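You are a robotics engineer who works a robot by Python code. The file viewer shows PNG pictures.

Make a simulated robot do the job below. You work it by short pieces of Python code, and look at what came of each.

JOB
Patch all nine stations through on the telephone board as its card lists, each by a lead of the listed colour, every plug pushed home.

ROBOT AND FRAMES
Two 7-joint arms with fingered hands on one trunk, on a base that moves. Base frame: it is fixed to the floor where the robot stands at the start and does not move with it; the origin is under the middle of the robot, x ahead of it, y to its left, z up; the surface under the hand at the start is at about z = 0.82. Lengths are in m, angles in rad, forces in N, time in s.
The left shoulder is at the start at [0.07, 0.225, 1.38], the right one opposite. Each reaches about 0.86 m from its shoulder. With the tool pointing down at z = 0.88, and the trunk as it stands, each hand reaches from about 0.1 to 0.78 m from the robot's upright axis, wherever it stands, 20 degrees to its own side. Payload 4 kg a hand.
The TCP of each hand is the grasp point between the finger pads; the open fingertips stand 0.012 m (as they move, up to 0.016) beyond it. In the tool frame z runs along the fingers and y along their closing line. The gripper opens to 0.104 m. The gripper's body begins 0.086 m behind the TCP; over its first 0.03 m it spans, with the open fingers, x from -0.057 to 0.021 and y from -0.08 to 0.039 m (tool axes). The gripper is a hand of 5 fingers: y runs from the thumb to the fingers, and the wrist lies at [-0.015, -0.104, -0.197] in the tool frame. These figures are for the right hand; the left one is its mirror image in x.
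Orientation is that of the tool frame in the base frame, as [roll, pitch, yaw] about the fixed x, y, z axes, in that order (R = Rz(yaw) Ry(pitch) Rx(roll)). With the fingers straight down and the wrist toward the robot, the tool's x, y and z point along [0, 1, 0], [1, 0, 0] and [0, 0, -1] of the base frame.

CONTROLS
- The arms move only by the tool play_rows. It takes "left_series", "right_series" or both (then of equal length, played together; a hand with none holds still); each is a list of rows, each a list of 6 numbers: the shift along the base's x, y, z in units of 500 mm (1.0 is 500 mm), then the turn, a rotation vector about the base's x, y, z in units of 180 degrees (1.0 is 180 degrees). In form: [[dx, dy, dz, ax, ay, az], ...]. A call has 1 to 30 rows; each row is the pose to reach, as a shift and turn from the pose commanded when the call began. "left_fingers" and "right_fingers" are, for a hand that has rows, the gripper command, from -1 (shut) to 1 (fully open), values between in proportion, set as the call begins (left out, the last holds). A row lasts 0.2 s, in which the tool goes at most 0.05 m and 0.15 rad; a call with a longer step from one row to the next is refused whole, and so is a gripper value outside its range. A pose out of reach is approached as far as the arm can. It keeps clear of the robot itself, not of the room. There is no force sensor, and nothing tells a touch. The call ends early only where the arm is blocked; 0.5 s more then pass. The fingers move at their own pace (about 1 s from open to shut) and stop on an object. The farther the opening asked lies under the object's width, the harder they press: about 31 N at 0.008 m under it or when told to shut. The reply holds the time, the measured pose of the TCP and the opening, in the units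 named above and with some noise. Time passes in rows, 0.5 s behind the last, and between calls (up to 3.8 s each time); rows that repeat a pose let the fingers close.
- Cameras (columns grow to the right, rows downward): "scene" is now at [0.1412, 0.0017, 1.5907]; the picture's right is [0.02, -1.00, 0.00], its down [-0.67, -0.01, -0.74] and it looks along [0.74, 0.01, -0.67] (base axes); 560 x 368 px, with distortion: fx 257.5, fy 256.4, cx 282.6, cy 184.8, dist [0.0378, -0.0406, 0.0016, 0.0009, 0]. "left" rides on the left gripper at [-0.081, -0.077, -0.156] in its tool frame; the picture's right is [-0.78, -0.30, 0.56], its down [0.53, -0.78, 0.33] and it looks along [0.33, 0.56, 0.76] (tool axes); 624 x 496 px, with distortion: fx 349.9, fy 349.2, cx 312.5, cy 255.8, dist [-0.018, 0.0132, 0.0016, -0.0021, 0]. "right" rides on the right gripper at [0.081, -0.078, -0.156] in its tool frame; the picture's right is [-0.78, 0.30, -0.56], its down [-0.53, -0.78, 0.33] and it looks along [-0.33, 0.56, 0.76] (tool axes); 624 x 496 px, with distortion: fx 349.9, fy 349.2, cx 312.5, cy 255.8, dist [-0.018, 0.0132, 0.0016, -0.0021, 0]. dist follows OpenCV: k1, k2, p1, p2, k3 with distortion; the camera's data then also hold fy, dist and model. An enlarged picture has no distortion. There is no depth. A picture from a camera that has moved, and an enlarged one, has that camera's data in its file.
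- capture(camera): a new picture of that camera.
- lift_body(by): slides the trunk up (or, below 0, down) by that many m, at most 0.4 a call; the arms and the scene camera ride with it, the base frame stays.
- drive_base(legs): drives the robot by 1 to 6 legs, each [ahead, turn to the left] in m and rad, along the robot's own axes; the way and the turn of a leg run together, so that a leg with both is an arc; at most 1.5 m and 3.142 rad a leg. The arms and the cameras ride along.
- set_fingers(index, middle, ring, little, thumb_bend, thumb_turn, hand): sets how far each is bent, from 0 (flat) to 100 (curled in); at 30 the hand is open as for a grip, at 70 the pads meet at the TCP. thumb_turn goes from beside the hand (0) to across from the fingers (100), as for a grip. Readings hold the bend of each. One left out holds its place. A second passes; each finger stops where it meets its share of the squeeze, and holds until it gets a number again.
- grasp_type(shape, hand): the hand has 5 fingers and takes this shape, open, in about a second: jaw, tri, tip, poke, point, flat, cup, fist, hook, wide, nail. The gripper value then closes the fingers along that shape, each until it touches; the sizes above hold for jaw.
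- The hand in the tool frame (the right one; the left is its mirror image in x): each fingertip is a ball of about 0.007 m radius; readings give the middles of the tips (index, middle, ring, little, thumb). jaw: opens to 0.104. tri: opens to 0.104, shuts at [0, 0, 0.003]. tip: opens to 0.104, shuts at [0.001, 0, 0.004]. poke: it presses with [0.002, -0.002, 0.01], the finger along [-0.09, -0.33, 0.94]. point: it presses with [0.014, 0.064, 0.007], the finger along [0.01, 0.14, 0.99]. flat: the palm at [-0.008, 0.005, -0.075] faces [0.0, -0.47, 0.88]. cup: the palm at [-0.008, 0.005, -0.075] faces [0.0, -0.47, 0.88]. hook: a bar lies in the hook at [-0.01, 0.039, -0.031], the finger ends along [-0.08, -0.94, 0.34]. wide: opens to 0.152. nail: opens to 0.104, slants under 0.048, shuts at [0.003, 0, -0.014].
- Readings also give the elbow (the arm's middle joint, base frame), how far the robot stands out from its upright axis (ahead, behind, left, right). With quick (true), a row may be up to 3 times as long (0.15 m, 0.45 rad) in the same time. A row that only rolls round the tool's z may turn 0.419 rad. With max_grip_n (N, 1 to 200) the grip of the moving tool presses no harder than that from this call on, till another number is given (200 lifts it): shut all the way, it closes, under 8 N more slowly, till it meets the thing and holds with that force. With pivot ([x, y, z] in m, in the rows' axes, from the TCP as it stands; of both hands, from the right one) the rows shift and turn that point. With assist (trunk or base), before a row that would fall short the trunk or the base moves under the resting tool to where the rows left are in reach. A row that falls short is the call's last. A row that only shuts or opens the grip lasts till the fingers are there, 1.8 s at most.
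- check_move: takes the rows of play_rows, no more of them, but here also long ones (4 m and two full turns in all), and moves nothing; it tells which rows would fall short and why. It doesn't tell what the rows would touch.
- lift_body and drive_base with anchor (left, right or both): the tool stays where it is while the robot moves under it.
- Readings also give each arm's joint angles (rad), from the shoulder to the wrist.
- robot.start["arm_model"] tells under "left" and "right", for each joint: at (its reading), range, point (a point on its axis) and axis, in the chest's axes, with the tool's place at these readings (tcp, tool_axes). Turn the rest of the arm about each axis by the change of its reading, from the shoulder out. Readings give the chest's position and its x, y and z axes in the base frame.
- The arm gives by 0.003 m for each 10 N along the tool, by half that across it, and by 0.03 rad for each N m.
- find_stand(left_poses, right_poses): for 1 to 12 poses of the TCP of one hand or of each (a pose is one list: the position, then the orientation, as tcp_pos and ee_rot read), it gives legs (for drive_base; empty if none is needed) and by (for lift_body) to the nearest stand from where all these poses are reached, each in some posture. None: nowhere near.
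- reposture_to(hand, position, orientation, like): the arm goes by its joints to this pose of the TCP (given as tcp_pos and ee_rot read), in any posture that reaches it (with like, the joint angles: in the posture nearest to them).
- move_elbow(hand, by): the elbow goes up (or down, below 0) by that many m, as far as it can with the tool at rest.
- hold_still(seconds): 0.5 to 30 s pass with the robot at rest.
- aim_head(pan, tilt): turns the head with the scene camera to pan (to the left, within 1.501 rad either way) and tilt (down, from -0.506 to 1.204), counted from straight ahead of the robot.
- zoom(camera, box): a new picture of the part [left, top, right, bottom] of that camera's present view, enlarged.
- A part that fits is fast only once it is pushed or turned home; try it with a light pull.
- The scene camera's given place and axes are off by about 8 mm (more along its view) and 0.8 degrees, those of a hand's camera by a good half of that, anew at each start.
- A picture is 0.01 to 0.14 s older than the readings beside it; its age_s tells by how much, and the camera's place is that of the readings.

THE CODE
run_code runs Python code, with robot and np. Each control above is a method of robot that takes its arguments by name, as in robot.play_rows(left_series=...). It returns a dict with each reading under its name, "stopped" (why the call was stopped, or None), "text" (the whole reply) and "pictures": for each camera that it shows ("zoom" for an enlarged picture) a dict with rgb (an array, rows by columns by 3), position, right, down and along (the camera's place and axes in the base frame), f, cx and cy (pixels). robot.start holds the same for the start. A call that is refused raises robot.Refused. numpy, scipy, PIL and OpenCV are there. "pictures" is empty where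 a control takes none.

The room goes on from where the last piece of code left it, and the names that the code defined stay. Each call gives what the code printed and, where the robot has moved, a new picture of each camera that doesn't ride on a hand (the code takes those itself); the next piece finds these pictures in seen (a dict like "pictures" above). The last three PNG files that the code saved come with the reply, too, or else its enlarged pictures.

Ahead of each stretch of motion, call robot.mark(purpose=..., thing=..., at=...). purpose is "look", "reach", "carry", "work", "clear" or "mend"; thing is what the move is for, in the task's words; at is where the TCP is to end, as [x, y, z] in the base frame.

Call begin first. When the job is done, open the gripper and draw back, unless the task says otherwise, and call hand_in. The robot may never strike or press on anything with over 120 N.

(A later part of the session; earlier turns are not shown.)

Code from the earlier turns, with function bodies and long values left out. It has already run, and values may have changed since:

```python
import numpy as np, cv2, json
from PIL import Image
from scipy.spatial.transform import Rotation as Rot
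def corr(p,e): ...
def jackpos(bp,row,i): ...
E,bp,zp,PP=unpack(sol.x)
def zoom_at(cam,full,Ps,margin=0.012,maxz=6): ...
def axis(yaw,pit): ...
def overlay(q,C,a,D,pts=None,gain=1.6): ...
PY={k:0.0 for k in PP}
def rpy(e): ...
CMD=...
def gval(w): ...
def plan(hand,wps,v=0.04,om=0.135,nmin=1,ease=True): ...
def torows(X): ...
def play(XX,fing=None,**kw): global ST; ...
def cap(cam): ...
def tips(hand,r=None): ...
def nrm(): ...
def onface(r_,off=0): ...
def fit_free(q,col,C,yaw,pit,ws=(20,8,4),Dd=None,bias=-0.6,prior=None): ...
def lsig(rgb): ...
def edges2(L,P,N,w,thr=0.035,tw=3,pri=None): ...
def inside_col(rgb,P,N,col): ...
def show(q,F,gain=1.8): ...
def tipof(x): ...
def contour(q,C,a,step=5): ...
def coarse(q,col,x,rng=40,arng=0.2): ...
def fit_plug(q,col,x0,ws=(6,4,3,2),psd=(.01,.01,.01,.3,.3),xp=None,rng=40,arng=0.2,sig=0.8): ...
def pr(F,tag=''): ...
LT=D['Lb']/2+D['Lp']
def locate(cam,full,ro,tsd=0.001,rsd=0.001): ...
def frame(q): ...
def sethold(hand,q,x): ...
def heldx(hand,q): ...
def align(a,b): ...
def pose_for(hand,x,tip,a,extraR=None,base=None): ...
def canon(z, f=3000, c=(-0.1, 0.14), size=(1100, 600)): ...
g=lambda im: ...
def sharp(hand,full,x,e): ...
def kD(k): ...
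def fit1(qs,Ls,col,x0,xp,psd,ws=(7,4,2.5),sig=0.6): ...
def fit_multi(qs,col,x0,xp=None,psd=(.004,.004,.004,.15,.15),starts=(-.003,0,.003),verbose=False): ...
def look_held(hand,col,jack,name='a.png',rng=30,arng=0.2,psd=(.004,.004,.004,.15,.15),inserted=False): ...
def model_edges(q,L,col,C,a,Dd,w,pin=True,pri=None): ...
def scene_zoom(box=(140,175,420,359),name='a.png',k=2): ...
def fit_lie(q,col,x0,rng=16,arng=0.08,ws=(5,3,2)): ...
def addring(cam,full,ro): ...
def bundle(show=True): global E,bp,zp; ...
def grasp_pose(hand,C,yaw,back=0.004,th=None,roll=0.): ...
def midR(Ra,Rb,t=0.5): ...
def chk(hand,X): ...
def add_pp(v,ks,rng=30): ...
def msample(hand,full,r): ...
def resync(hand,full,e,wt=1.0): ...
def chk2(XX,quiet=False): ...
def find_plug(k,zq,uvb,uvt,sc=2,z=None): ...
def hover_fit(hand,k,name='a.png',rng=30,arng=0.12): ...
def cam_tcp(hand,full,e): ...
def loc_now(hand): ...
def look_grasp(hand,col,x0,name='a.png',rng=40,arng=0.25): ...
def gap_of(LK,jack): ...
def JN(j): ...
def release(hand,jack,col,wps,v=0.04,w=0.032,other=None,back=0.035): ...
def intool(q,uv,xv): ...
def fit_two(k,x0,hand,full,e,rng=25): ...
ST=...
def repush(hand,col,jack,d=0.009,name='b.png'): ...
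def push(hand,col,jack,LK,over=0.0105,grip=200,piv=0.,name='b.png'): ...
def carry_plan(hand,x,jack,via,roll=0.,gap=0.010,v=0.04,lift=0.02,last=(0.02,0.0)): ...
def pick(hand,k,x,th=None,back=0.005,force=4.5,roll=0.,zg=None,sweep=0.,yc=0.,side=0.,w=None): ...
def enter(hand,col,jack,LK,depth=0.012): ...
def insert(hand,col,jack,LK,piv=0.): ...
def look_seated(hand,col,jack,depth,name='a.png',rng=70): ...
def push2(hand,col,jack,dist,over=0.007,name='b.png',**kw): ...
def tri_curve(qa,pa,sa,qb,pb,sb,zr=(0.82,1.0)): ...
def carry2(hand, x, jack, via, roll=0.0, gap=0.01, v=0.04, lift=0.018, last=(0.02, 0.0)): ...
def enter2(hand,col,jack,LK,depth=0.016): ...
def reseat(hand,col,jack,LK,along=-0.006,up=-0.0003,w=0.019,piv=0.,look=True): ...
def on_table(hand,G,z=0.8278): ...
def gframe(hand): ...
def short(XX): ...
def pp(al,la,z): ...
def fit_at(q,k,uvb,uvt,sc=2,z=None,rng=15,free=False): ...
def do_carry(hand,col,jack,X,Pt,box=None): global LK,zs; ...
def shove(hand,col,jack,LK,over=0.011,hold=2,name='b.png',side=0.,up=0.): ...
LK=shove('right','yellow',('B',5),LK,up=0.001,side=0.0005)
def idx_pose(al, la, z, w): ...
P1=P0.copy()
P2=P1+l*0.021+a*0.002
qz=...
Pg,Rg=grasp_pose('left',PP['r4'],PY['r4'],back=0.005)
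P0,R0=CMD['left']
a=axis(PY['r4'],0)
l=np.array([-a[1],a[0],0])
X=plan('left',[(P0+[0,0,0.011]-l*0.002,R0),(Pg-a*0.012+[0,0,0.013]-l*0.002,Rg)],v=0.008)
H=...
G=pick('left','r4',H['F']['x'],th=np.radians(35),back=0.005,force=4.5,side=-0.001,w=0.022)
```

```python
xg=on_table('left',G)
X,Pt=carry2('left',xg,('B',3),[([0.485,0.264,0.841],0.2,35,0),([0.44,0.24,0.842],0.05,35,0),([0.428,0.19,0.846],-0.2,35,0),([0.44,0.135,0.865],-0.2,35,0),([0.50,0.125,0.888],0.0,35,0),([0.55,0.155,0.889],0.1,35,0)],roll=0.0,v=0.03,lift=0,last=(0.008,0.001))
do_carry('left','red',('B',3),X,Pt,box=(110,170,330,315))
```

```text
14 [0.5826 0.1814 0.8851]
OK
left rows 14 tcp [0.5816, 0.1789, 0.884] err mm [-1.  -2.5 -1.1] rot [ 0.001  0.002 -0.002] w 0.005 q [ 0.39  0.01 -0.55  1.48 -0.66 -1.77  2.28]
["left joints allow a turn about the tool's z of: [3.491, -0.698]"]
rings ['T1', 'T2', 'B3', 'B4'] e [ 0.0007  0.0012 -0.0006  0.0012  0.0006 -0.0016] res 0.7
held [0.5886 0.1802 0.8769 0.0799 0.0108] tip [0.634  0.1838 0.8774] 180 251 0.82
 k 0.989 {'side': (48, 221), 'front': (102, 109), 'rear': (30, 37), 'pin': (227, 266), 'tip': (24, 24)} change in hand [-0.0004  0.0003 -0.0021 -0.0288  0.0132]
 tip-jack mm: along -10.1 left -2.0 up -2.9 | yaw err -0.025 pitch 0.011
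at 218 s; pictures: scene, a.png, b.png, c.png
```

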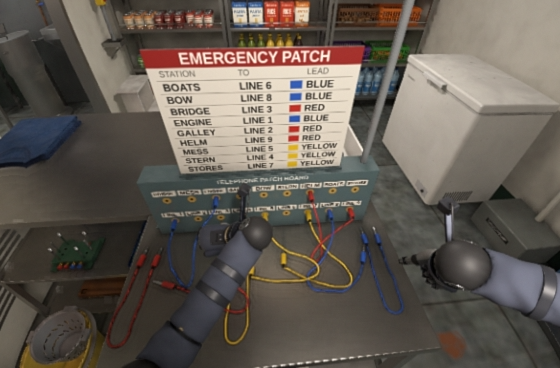

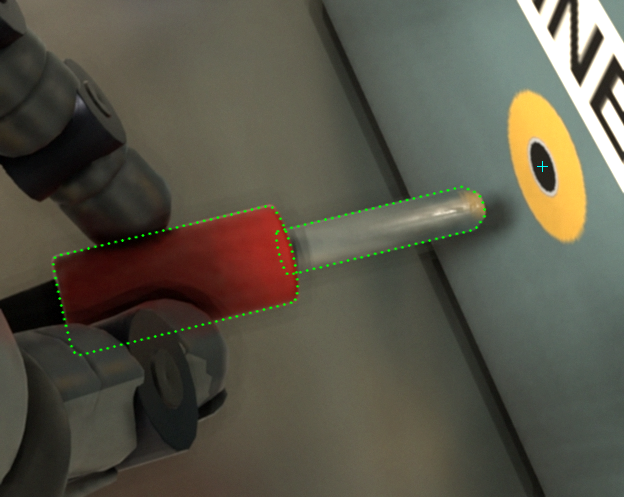

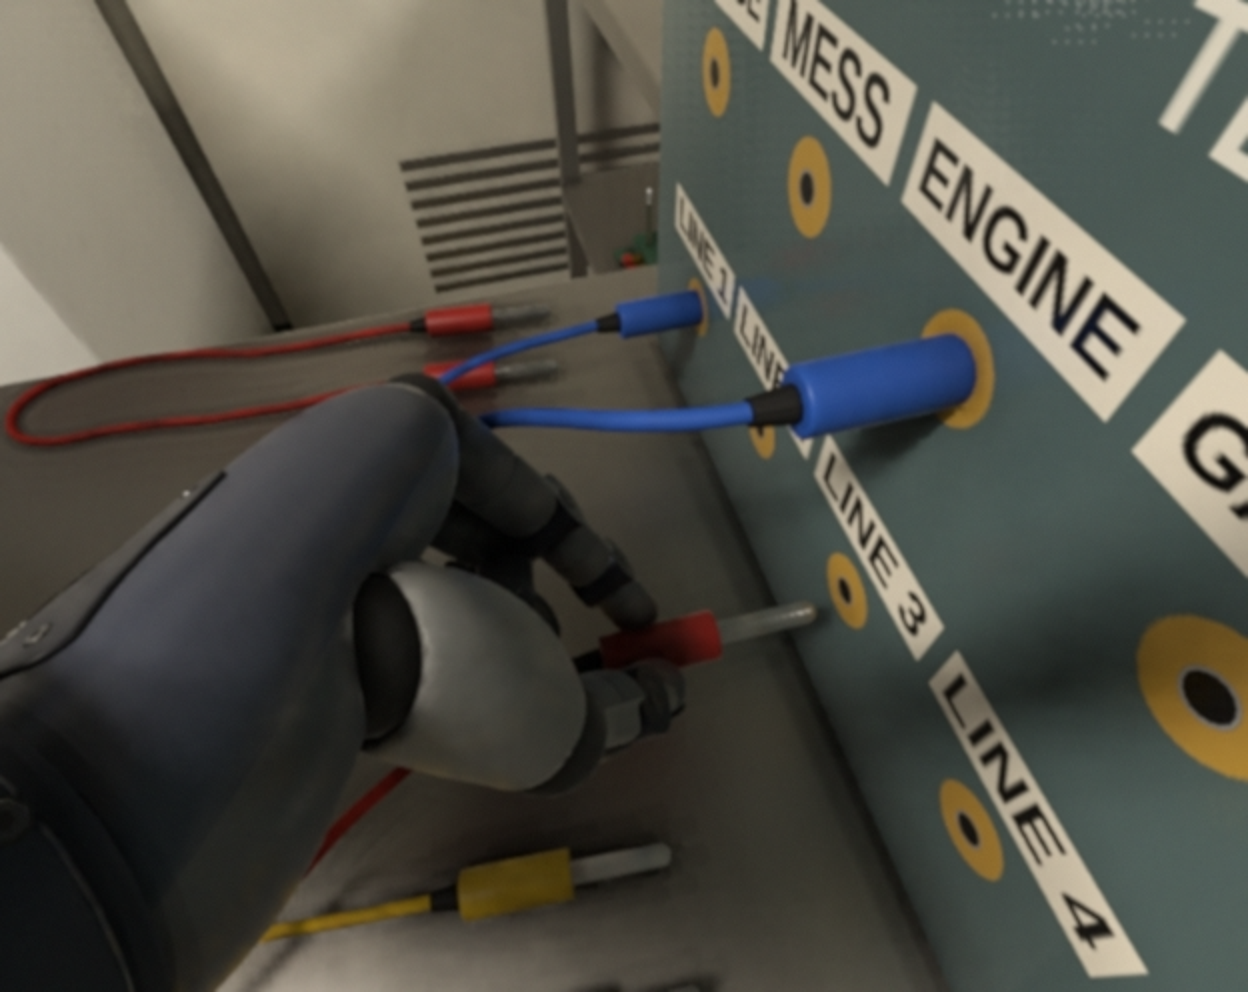

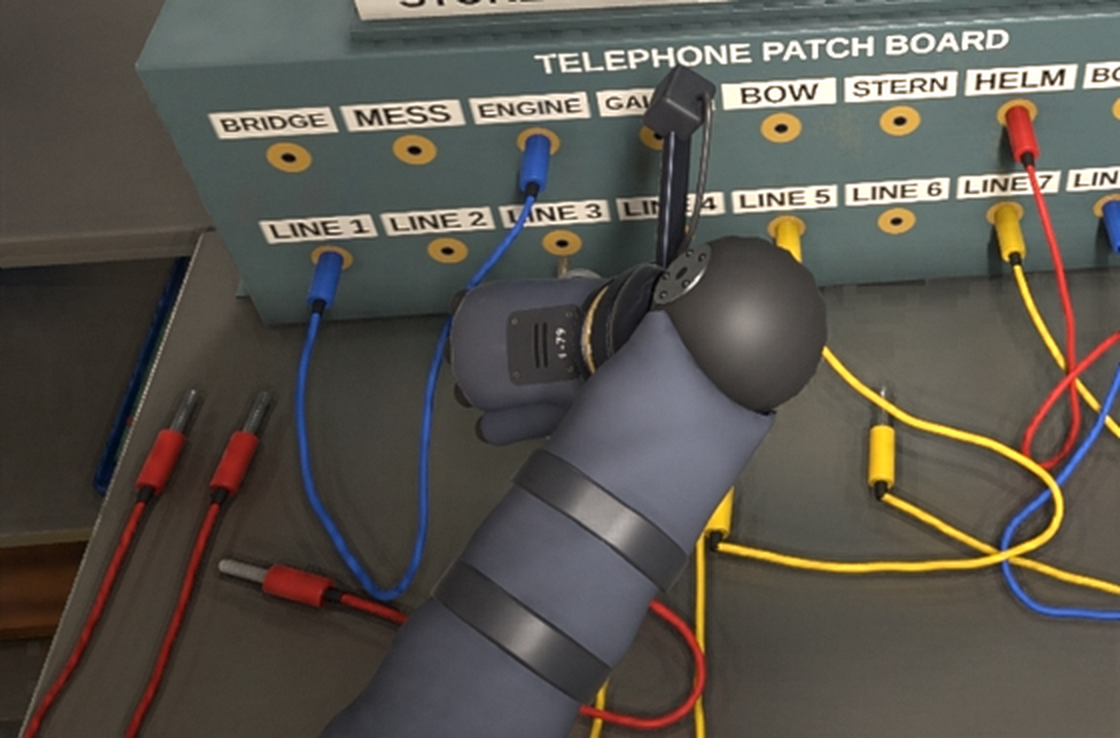

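```python
LK=enter2('left','red',('B',3),LK,depth=0.013)
if gap_of(LK,('B',3))>0.008:
    LK=reseat('left','red',('B',3),LK,up=-0.0005,piv=0.05)
    print(tips('left')[[0,4]])
Image.fromarray(LK['full']['rgb']).resize((1248,992)).save('b.png')
```

```text
left rows 4 tcp [0.6048, 0.182, 0.8866] err mm [-0.8 -2.5 -2. ] rot [0.004 0.005 0.002] w 0.005 q [ 0.46 -0.02 -0.52  1.38 -0.66 -1.76  2.28]
["left joints allow a turn about the tool's z of: [3.316, -0.873]"]
seen tcp [0.6039 0.1821 0.8871] -CMD mm [-1.7 -2.4 -1.4] 5
in jack [0.6097 0.1831 0.8806 0.1002 0.0082] tip [0.655  0.1876 0.8809] 293 98 0.45
{'side': (175, 200), 'front': (88, 101), 'rear': (30, 37), 'pin': (98, 178), 'tip': (0, 0)}
 depth 11.2; pads mid: along -3.3 left -1.9 up 3.0
left rows 2 tcp [0.6007, 0.1823, 0.8851] err mm [-2.  -2.7  0.2] rot [-0.001  0.003  0.001] w 0.0215 q [ 0.43 -0.01 -0.53  1.4  -0.68 -1.72  2.33]
["left joints allow a turn about the tool's z of: [3.491, -0.873]"]
seen tcp [0.6021 0.1821 0.8837] -CMD mm [-0.6 -3.  -1.2] 5
in jack [0.6096 0.1827 0.8797 0.0766 0.0958] tip [0.6547 0.1862 0.8841] 359 146 0.33
{'side': (226, 286), 'front': (97, 106), 'rear': (36, 53), 'pin': (146, 207), 'tip': (0, 0)}
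 depth 10.7; pads mid: along -5.8 left 0.6 up 1.3
 in grip frame: across 0.6 out 1.3
[[ 0.0003  0.0179  0.0038]
 [ 0.0001 -0.0172  0.0025]]
at 220 s; pictures: scene, a.png, b.png
```

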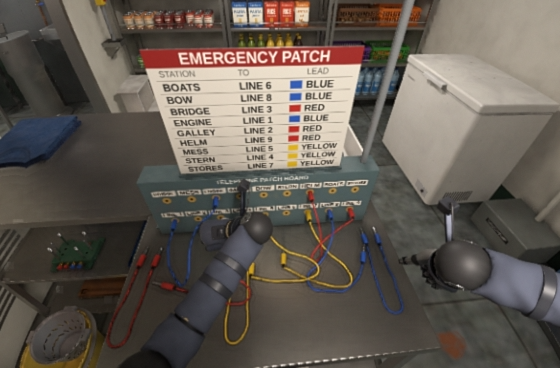

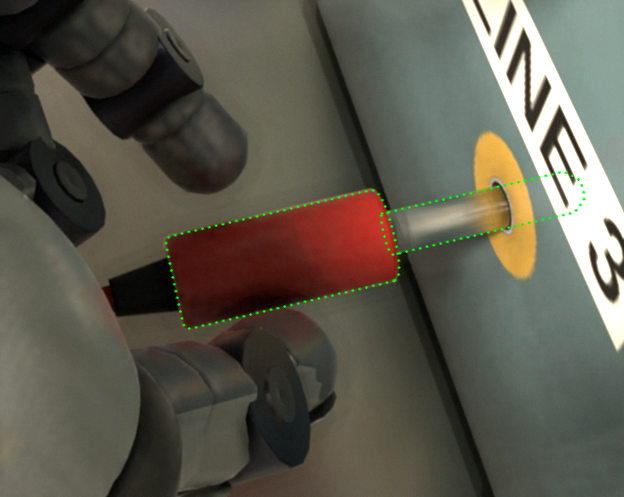

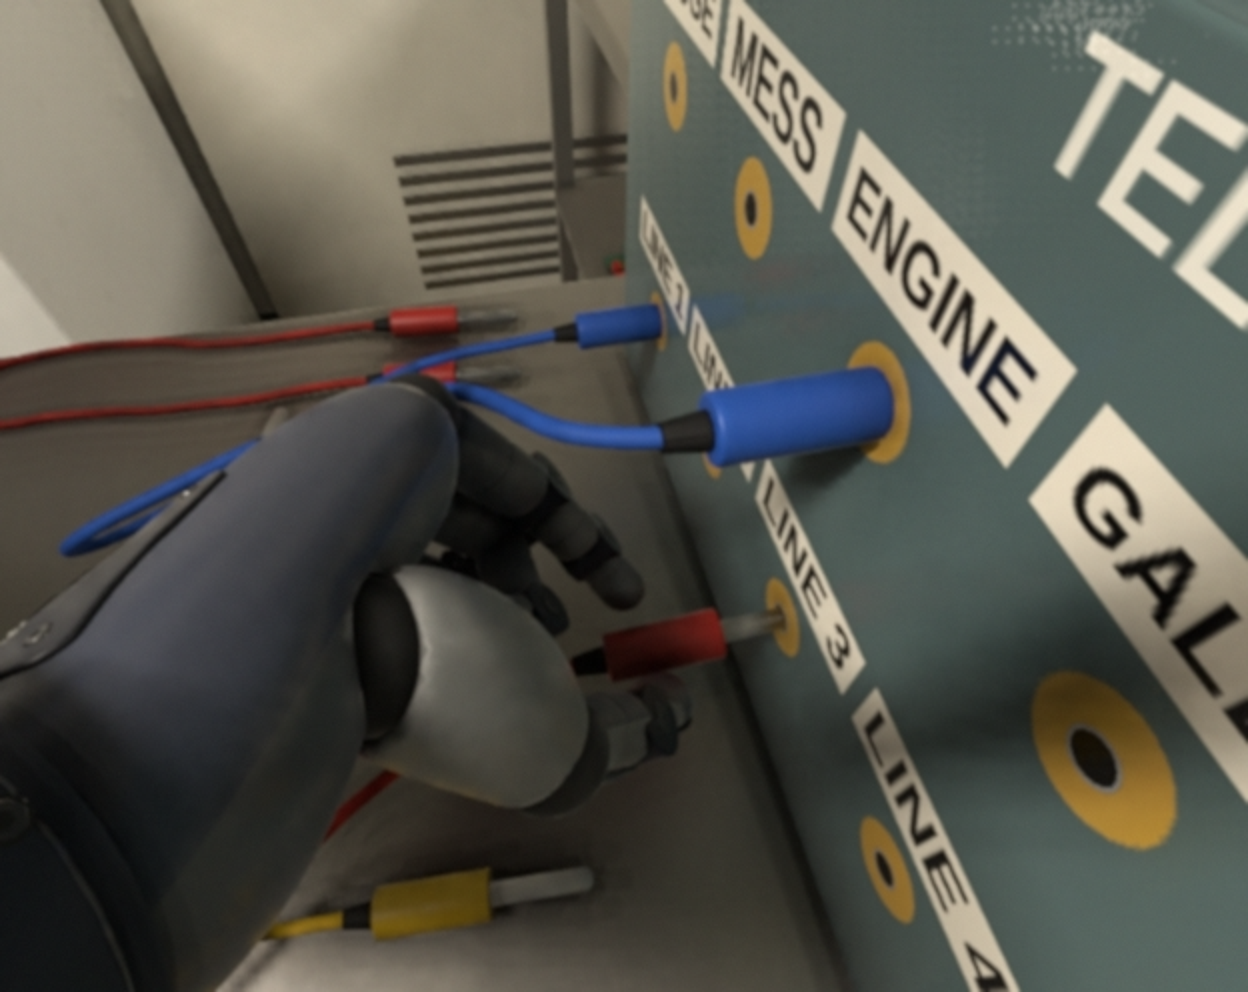

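```python
n,c,u=gframe('left')
play({'left':np.r_[-u*0.0022,0,0,0][None]})
LK=shove('left','red',('B',3),LK)
Image.fromarray(LK['full']['rgb']).resize((1248,992)).save('a.png')
```

```text
left rows 1 tcp [0.6021, 0.183, 0.8812] err mm [-0.6 -2.  -1.5] rot [0.001 0.003 0.002] w 0.0203 q [ 0.43 -0.   -0.53  1.4  -0.68 -1.72  2.33]
["left joints allow a turn about the tool's z of: [3.491, -0.873]"]
OK
left rows 9 tcp [0.619, 0.1842, 0.885] err mm [-4.8 -3.   2.3] rot [-0.005  0.002  0.01 ] w 0.0073 q [ 0.48 -0.03 -0.51  1.32 -0.67 -1.69  2.33]
["left joints allow a turn about the tool's z of: [3.491, -1.047]"]
[[-0.0009  0.0098  0.0029]
 [ 0.0082 -0.0113  0.0013]]
seen tcp [0.6191 0.1837 0.8846] -CMD mm [-4.8 -3.6  1.9] 5
in jack [0.6274 0.1859 0.8802 0.0789 0.0262] tip [0.6727 0.1895 0.8814] 162 0 0.21
{'side': (127, 157), 'front': (35, 41), 'rear': (0, 0), 'pin': (0, 0), 'tip': (0, 0)}
 depth 28.9; pads mid: along -10.1 left -2.3 up 0.5
at 224 s; pictures: scene, b.png, a.png
```

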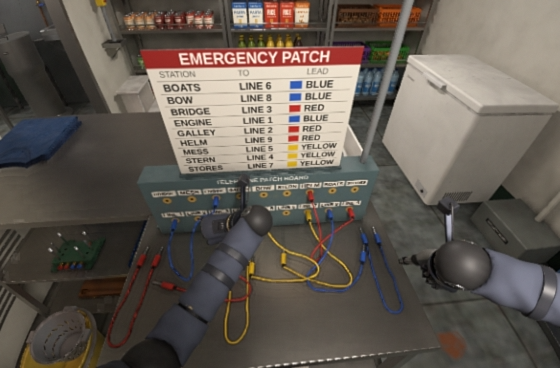

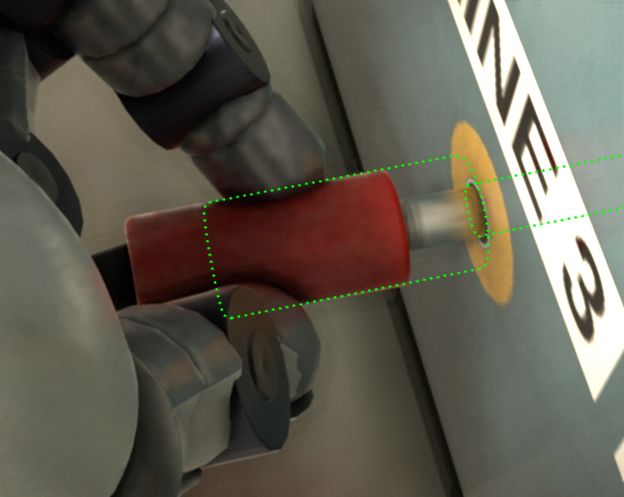

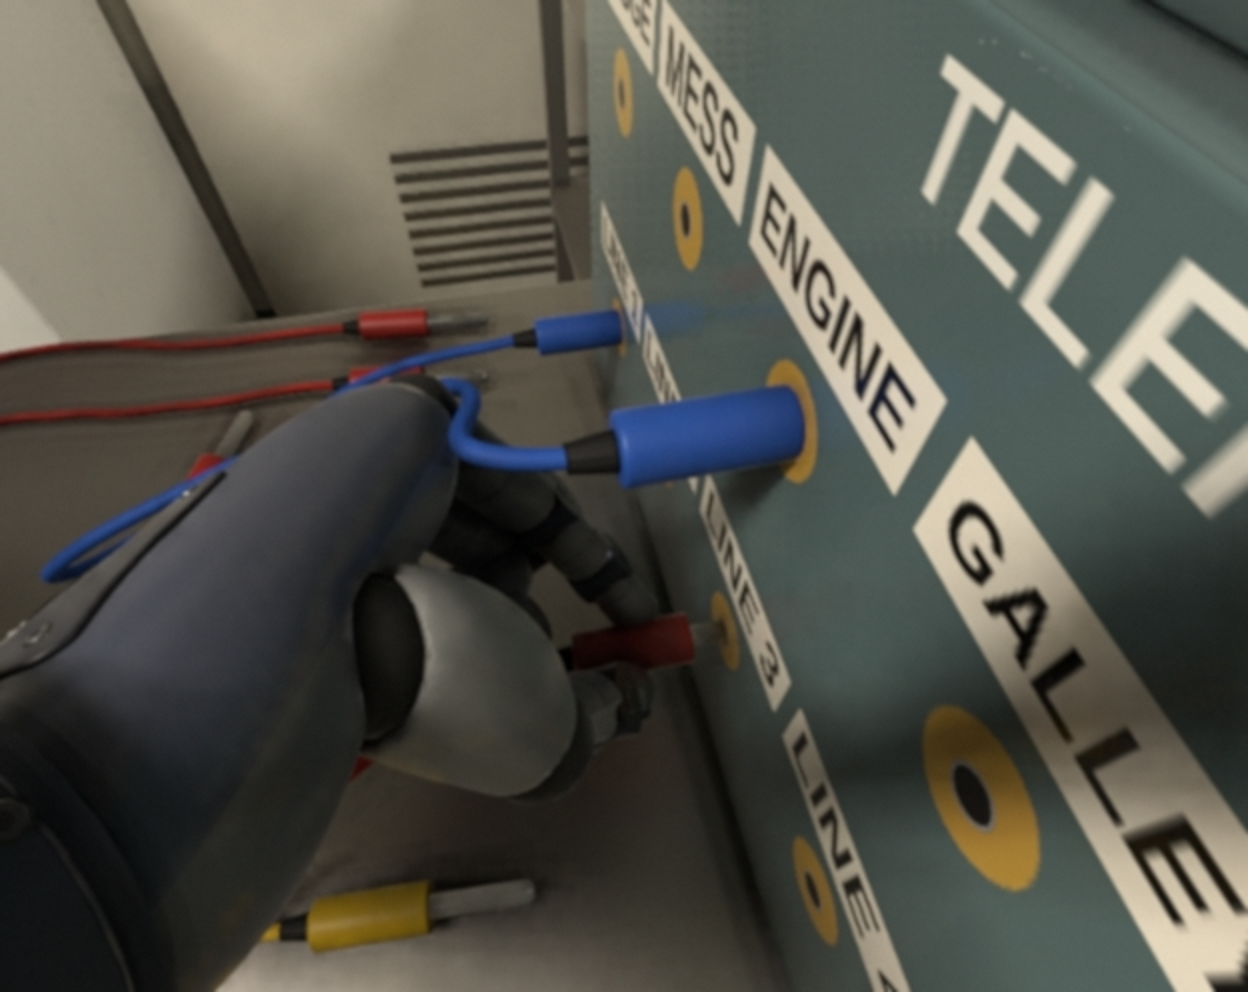

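```python
def look_seated(hand,col,jack,depth,name='a.png',rng=30):
    full,e=loc_now(hand); n=nrm(); J=jackpos(bp,*jack); best=None
    xm=np.r_[J+n*(min(depth,0.022)-LT),bp[3],0]
    z=zoom_at(hand,full,[xm[:3]-n*0.03,J+n*0.005],0.012); q=corr(z,E[hand]+e)
    for dd in (0.011,0.0155,0.0195,0.025,0.0297):
        x0=np.r_[J+n*(dd-LT),bp[3],0]
        try:
            x1=coarse(q,col,x0,20,0.06); F=fit_multi([q],col,x1,xp=x0,starts=(0,),psd=(.01,.002,.001,.05,.05))
        except Exception as ex: continue
        sc=F['parts']['front'][0]*2+F['parts']['rear'][0]*2+F['parts']['side'][0]*0.3+F['parts']['pin'][0]*0.3
        if best is None or sc>best[0]: best=(sc,F['x'])
    x1=best[1]; x0=np.r_[J+n*((x1[:3]-J)@n),bp[3],0]
    F=fit_multi(sharp(hand,full,x1,e),col,x1,xp=x0,psd=(.01,.002,.001,.05,.05)); pr(F,'in jack'); print(F['parts'])
    LK=dict(F=F,q=q,full=full,e=e); P=cam_tcp(hand,full,e); mid=P+rpy(ST[hand+'_ee_rot'])@tips(hand)[[0,4]].mean(0); d=mid-F['x'][:3]; t=np.array([-n[1],n[0],0])
    n_,c,u=gframe(hand); dn=P+CMD[hand][1][:,2]*0.0033-J; LK['tcp']=P; LK['nom']=dn
    print(' depth %.1f; pads mid: along %.1f left %.1f up %.1f | nominal vs jack axis: across %.1f out %.1f'%(gap_of(LK,jack)*1e3,d@n*1e3,d@t*1e3,d[2]*1e3,dn@c*1e3,dn@u*1e3)); LK['padd']=d
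    Image.fromarray(overlay(q,F['x'][:3],axis(*F['x'][3:5]),F['D'],None,1.8)).save(name); sethold(hand,q,F['x']); return LK
d=np.array([0.6093,0.1858,0.8832])-CMD['left'][0]
robot.mark(purpose='mend',thing='red plug in LINE 3',at=[0.6093,0.1858,0.8832])
play({'left':np.array([np.r_[d*0.3,0,0,0],np.r_[d,0,0,0],np.r_[d,0,0,0]])},{'left':gval(0.026)})
LK=look_seated('left','red',('B',3),0.0195); print(tips('left')[[0,4]])
```

```text
left rows 3 tcp [0.6102, 0.1837, 0.8815] err mm [ 0.9 -2.1 -1.7] rot [-0.     0.004 -0.   ] w 0.0284 q [ 0.45 -0.01 -0.53  1.37 -0.66 -1.71  2.34]
["left joints allow a turn about the tool's z of: [3.491, -0.873]"]
seen tcp [0.6098 0.1849 0.882 ] -CMD mm [ 0.5 -0.9 -1.2] 5
in jack [0.6184 0.1854 0.8782 0.0799 0.0502] tip [0.6637 0.189  0.8804] 443 21 0.3
{'side': (305, 339), 'front': (107, 109), 'rear': (31, 46), 'pin': (21, 70), 'tip': (0, 0)}
 depth 19.9; pads mid: along -6.6 left 1.4 up 1.3 | nominal vs jack axis: across 1.7 out -1.0
[[ 0.0007  0.0238  0.004 ]
 [-0.0009 -0.022   0.0026]]
at 225 s; pictures: scene, a.png
```

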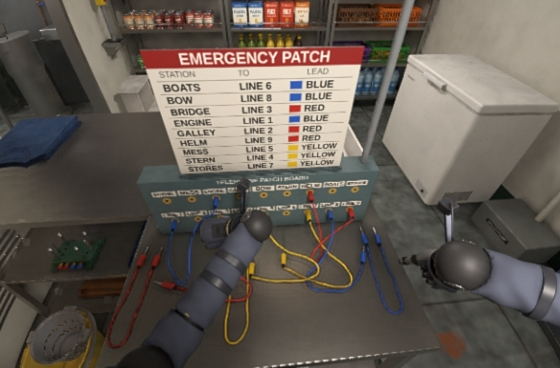

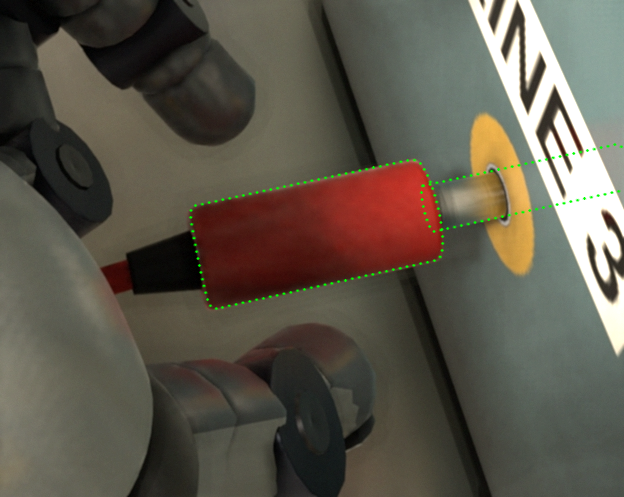

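```python
LK=shove('left','red',('B',3),LK,over=0.012,up=-0.0015)
```

```text
OK
left rows 8 tcp [0.6198, 0.1841, 0.8832] err mm [-1.5 -3.   1.5] rot [-0.003 -0.001  0.002] w 0.0038 q [ 0.48 -0.02 -0.52  1.32 -0.66 -1.69  2.34]
["left joints allow a turn about the tool's z of: [3.491, -1.047]"]
[[-0.001   0.0096  0.0042]
 [ 0.0013 -0.0126  0.0019]]
seen tcp [0.6203 0.1838 0.8829] -CMD mm [-1.1 -3.3  1.2] 4
in jack [0.6266 0.1863 0.8786 0.0819 0.0164] tip [0.672  0.1901 0.8794] 301 0 0.26
{'side': (213, 242), 'front': (86, 108), 'rear': (2, 4), 'pin': (0, 0), 'tip': (0, 0)}
 depth 28.3; pads mid: along -4.8 left -3.3 up 1.8 | nominal vs jack axis: across -0.5 out -0.1
at 228 s; pictures: scene, b.png
```

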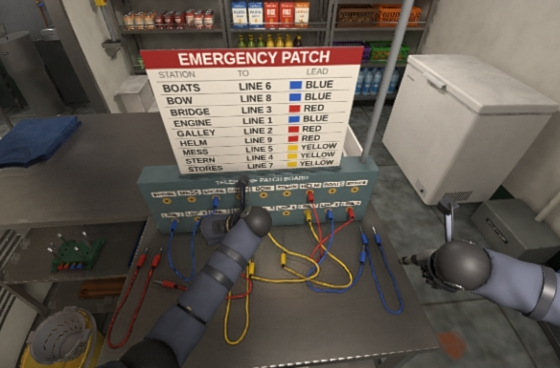

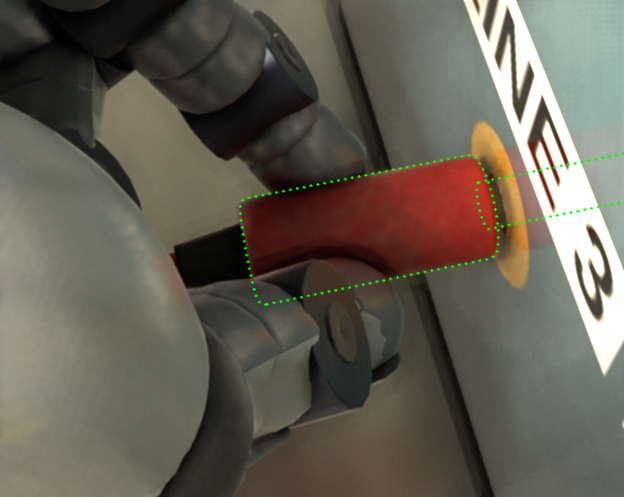

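```python
def last_push(hand,col,jack,d=0.011,up=-0.001,name='b.png'):
    n=nrm(); X=np.zeros((5,6)); X[:,:3]=np.outer([d*0.55,d,d,d,0.001],n)+np.outer([0.5,1,1,1,0.5],[0,0,up])
    robot.mark(purpose='work',thing='%s plug into %s'%(col,JN(jack)),at=(CMD[hand][0]+n*0.001).tolist())
    r=play({hand:X}); print(tips(hand)[[0,4]]); return look_seated(hand,col,jack,0.029,name)
LK=last_push('left','red',('B',3))
```

```text
left rows 5 tcp [0.6203, 0.1841, 0.8833] err mm [-2.  -3.1  2.1] rot [-0.    -0.001  0.001] w 0.0038 q [ 0.48 -0.02 -0.52  1.32 -0.67 -1.69  2.34]
["left joints allow a turn about the tool's z of: [3.491, -1.047]"]
[[-0.001   0.0096  0.0042]
 [ 0.0013 -0.0126  0.0019]]
seen tcp [0.6211 0.1843 0.8831] -CMD mm [-1.2 -2.8  1.9] 4
in jack [0.627  0.1862 0.879  0.0802 0.021 ] tip [0.6723 0.1898 0.88  ] 300 0 0.23
{'side': (210, 243), 'front': (86, 109), 'rear': (4, 4), 'pin': (0, 0), 'tip': (0, 0)}
 depth 28.6; pads mid: along -4.2 left -2.6 up 1.6 | nominal vs jack axis: across -0.0 out 0.1
at 229 s; pictures: scene, b.png
```

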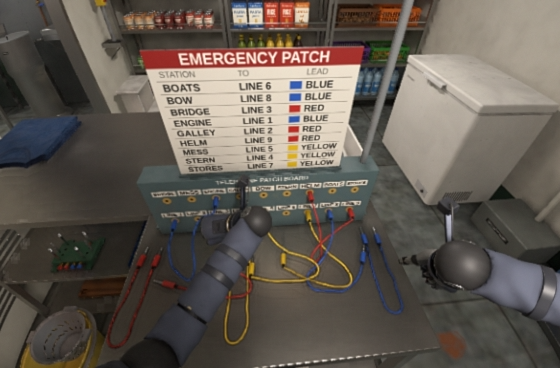

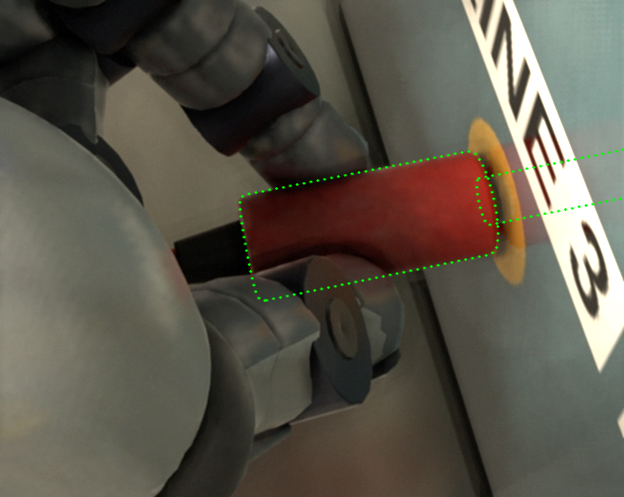

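```python
full=cap('left'); Image.fromarray(full['rgb']).resize((1248,992)).save('a.png')
J=jackpos(bp,'B',3); z=zoom_at('left',full,[J,J-n*0.008],0.012); Image.fromarray(z['rgb']).resize((1248,992),Image.LANCZOS).save('b.png')
zs=scene_zoom((190,180,280,239),'c.png',2)
```

```text
at 229 s; pictures: a.png, b.png, c.png
```

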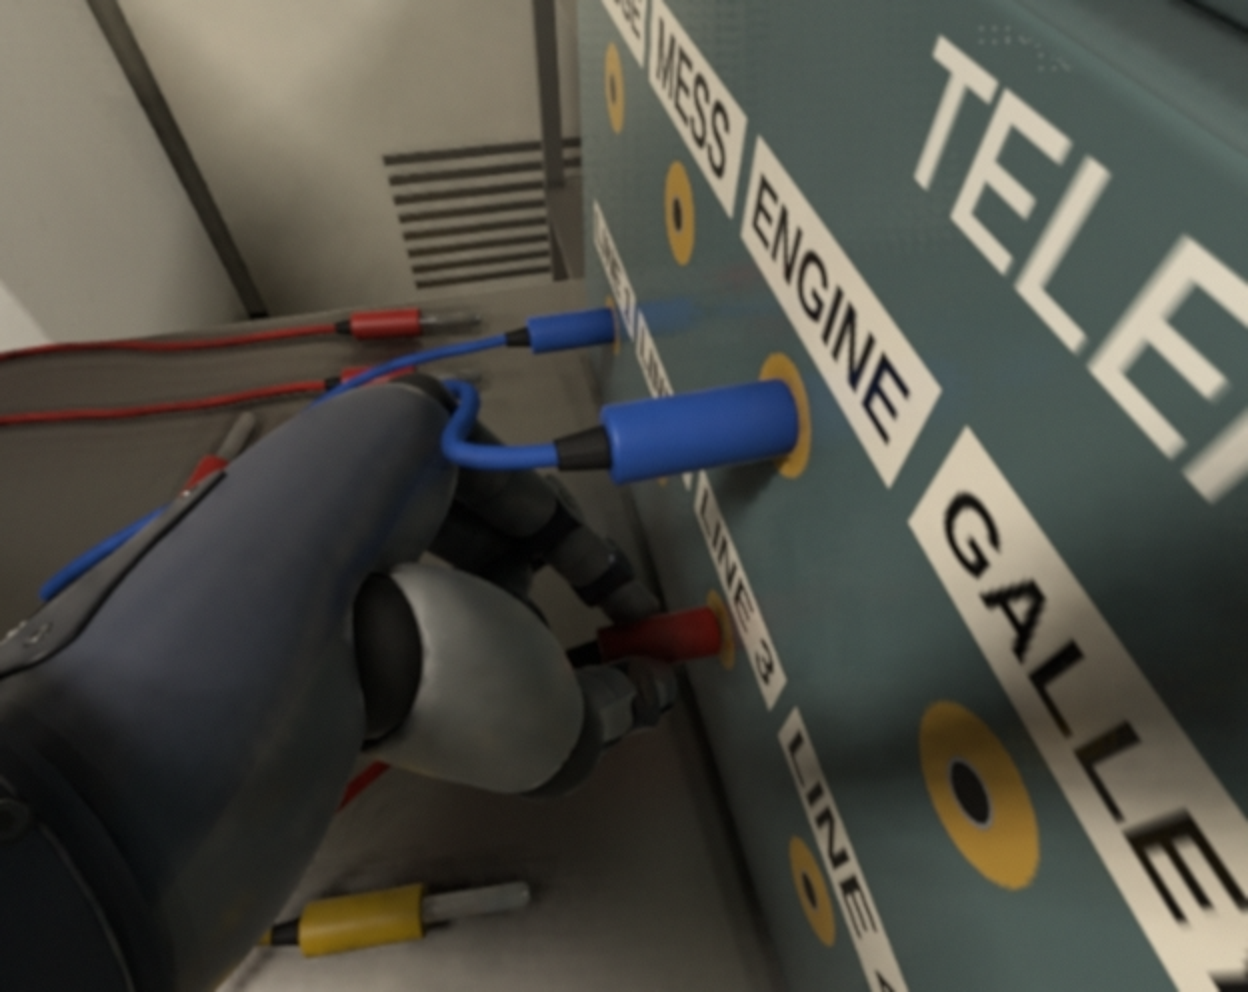

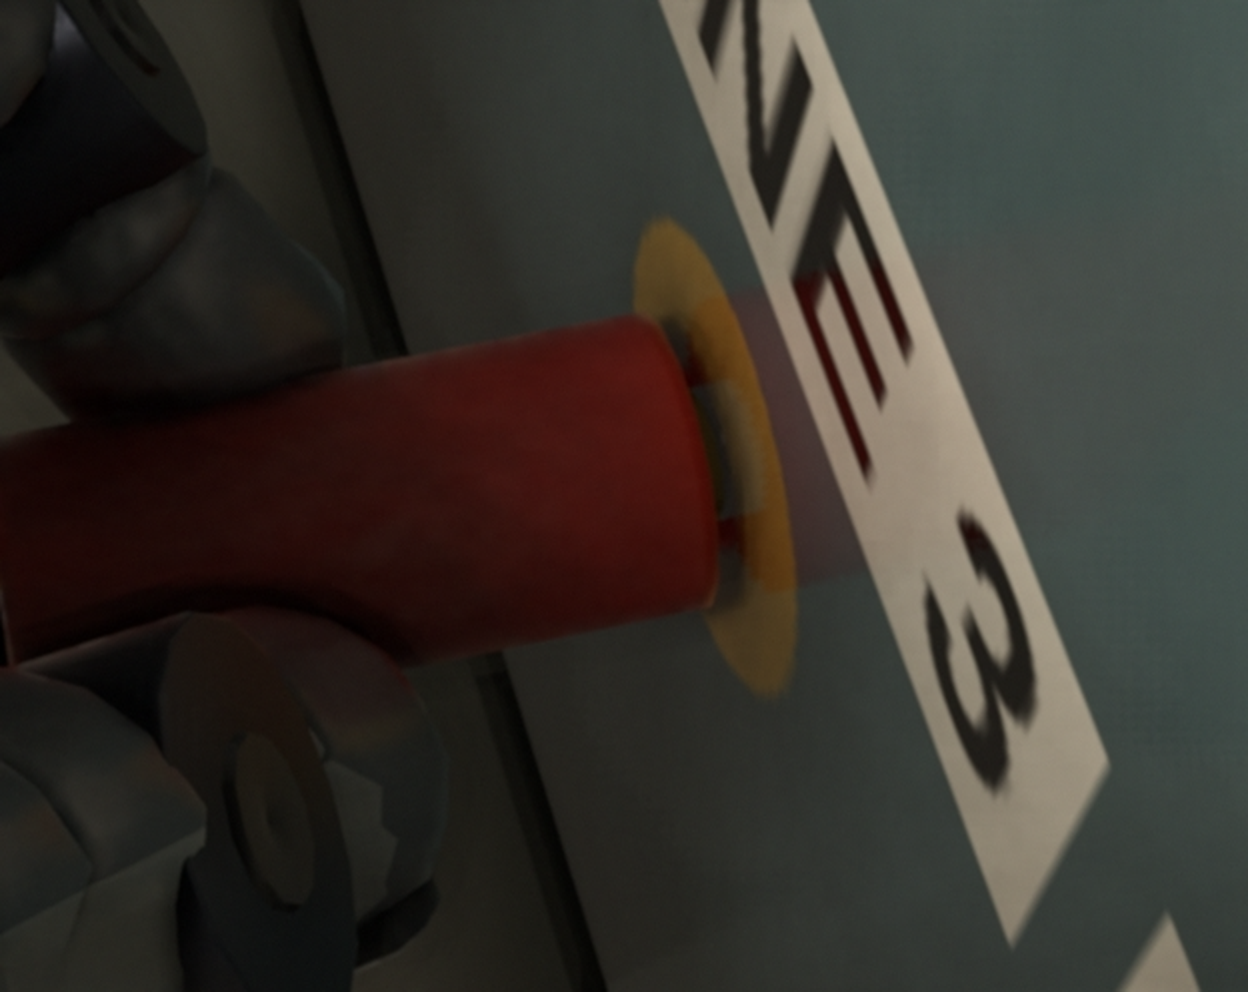

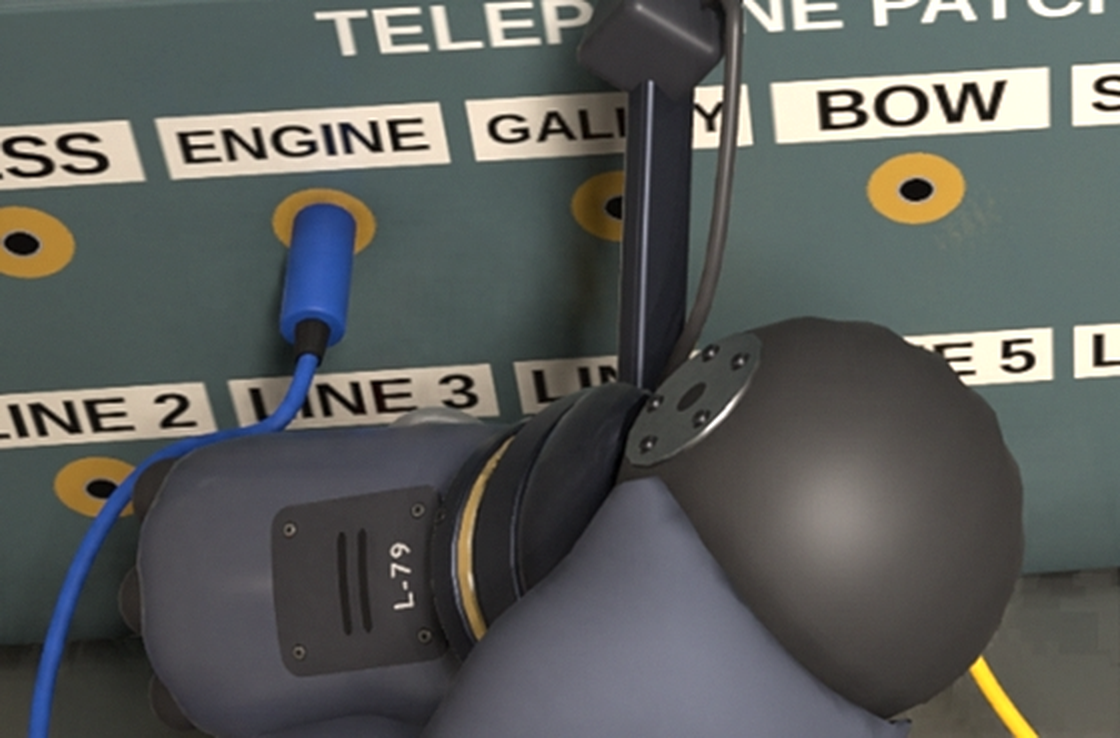

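```python
n,c,u=gframe('left'); P0,R0=CMD['left']
dR=Rot.from_rotvec(c*np.sign(c@np.cross(n,[0,0,1.]))*0.13).as_matrix(); cc=P0+R0[:,2]*0.0033; P1=cc+dR@(P0-cc)-u*0.0012-n*0.001; R1=dR@R0
X=plan('left',[(P1,R1)],om=0.07); Y=np.repeat(X[-1:],4,0); Y[:,:3]+=np.outer([0.005,0.009,0.009,0.002],n)+np.outer([0.5,1,1,0],-u*0.001); X=np.r_[X,Y]
if chk2({'left':X}):
    robot.mark(purpose='work',thing='red plug into LINE 3',at=(P1+n*0.002).tolist())
    play({'left':X}); print(tips('left')[[0,4]]); LK=look_seated('left','red',('B',3),0.029)
    Image.fromarray(LK['full']['rgb']).resize((1248,992)).save('b.png')
```

```text
OK
left rows 7 tcp [0.6203, 0.1837, 0.8815] err mm [-2.7 -3.5  1.8] rot [-0.005  0.005  0.004] w 0.0038 q [ 0.43 -0.01 -0.54  1.34 -0.74 -1.61  2.45]
["left joints allow a turn about the tool's z of: [3.665, -0.873]"]
[[-0.001   0.0096  0.0042]
 [ 0.0018 -0.0109  0.0021]]
seen tcp [0.6207 0.1836 0.8822] -CMD mm [-2.3 -3.6  2.4] 4
in jack [0.6265 0.1847 0.8812 0.0741 0.0596] tip [0.6718 0.1881 0.8839] 343 0 0.31
{'side': (233, 246), 'front': (104, 109), 'rear': (6, 9), 'pin': (0, 0), 'tip': (0, 0)}
 depth 27.9; pads mid: along -4.0 left -1.1 up -1.6 | nominal vs jack axis: across -0.7 out -0.6
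at 231 s; pictures: scene, a.png, b.png
```

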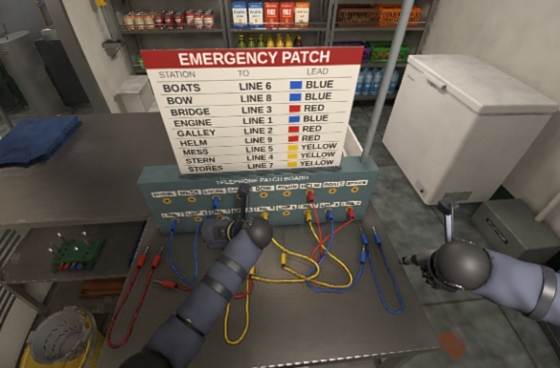

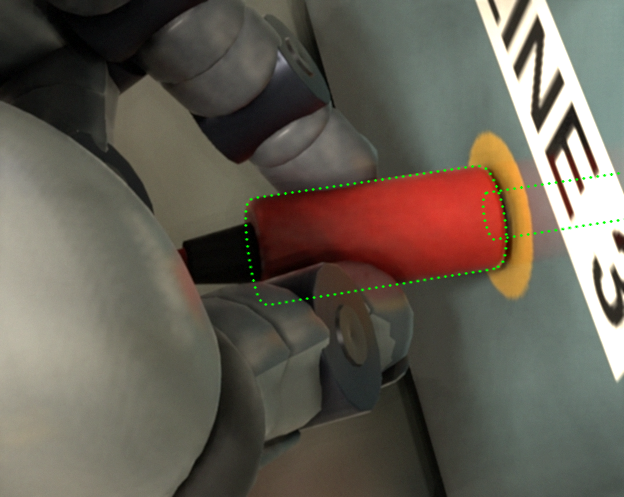

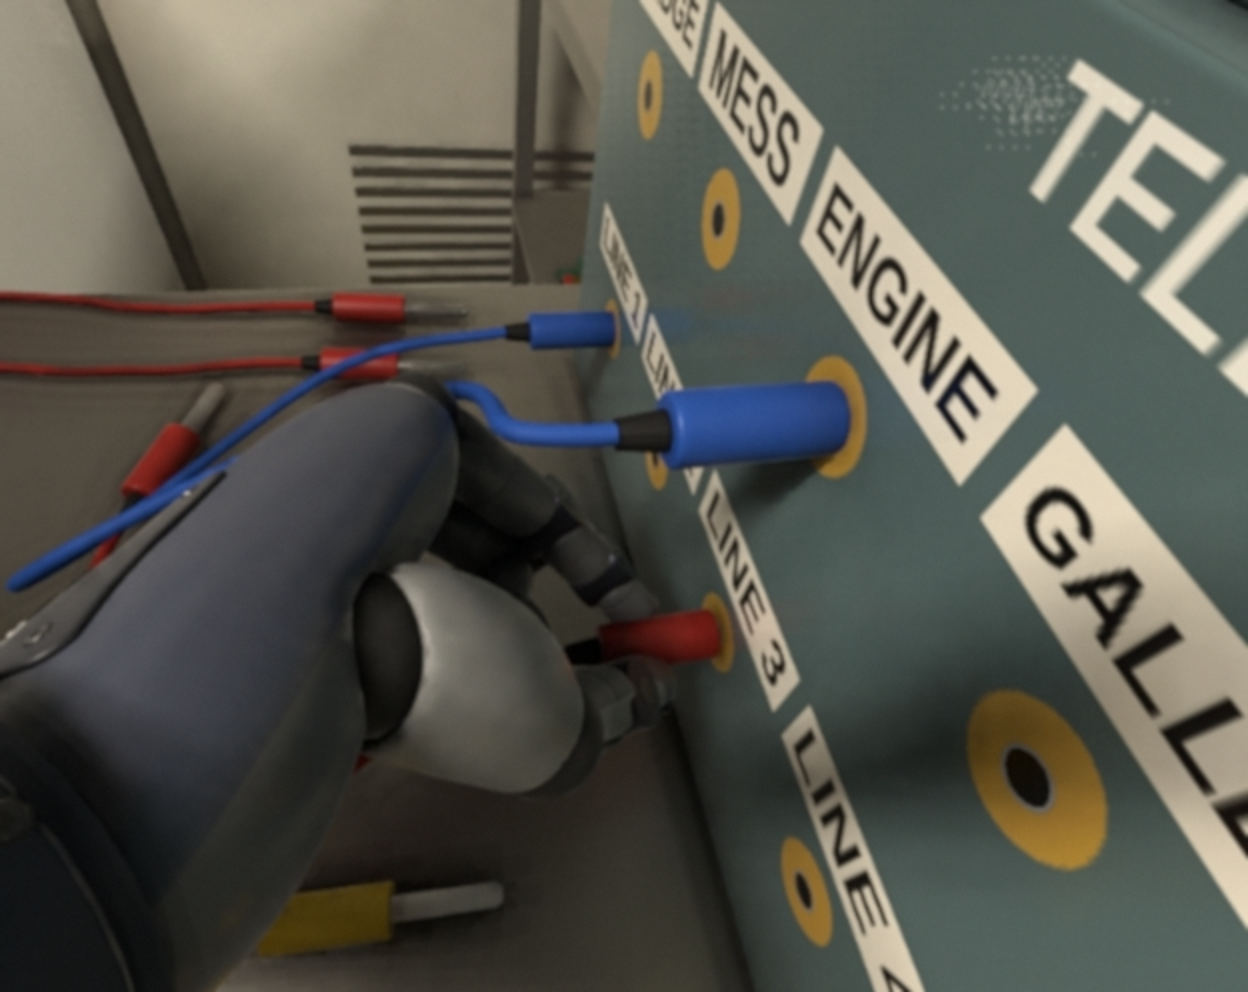

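```python
n,c,u=gframe('left')
rows=[(1,-1.0,2.0),(6,-1.5,3.0),(10,-1.5,3.0),(11,-1.5,2.0),(11,-1.5,1.0),(1,-1.5,3.0)]
X=np.array([np.r_[(n*a_+c*b_+u*c_)*1e-3,0,0,0] for a_,b_,c_ in rows])
play({'left':X}); print(tips('left')[[0,4]]); LK=look_seated('left','red',('B',3),0.029)
J=jackpos(bp,'B',3); z=zoom_at('left',LK['full'],[J,J-n*0.008],0.012); Image.fromarray(z['rgb']).resize((1248,992),Image.LANCZOS).save('b.png')
```

```text
left rows 6 tcp [0.6231, 0.1841, 0.8831] err mm [-1.  -1.8  0.4] rot [-0.002  0.     0.001] w 0.0039 q [ 0.44  0.   -0.56  1.34 -0.73 -1.62  2.46]
["left joints allow a turn about the tool's z of: [3.665, -0.873]"]
[[-0.0017  0.0111  0.0051]
 [ 0.0033 -0.0108  0.0019]]
seen tcp [0.6231 0.1835 0.8828] -CMD mm [-1.  -2.3  0.1] 4
in jack [ 0.6278  0.1844  0.8826  0.1279 -0.0665] tip [0.6728 0.1902 0.8796] 285 0 0.47
{'side': (193, 230), 'front': (83, 108), 'rear': (9, 9), 'pin': (0, 0), 'tip': (0, 0)}
 depth 29.1; pads mid: along -2.9 left -0.2 up -2.9 | nominal vs jack axis: across -1.0 out 0.1
at 233 s; pictures: scene, a.png, b.png
```

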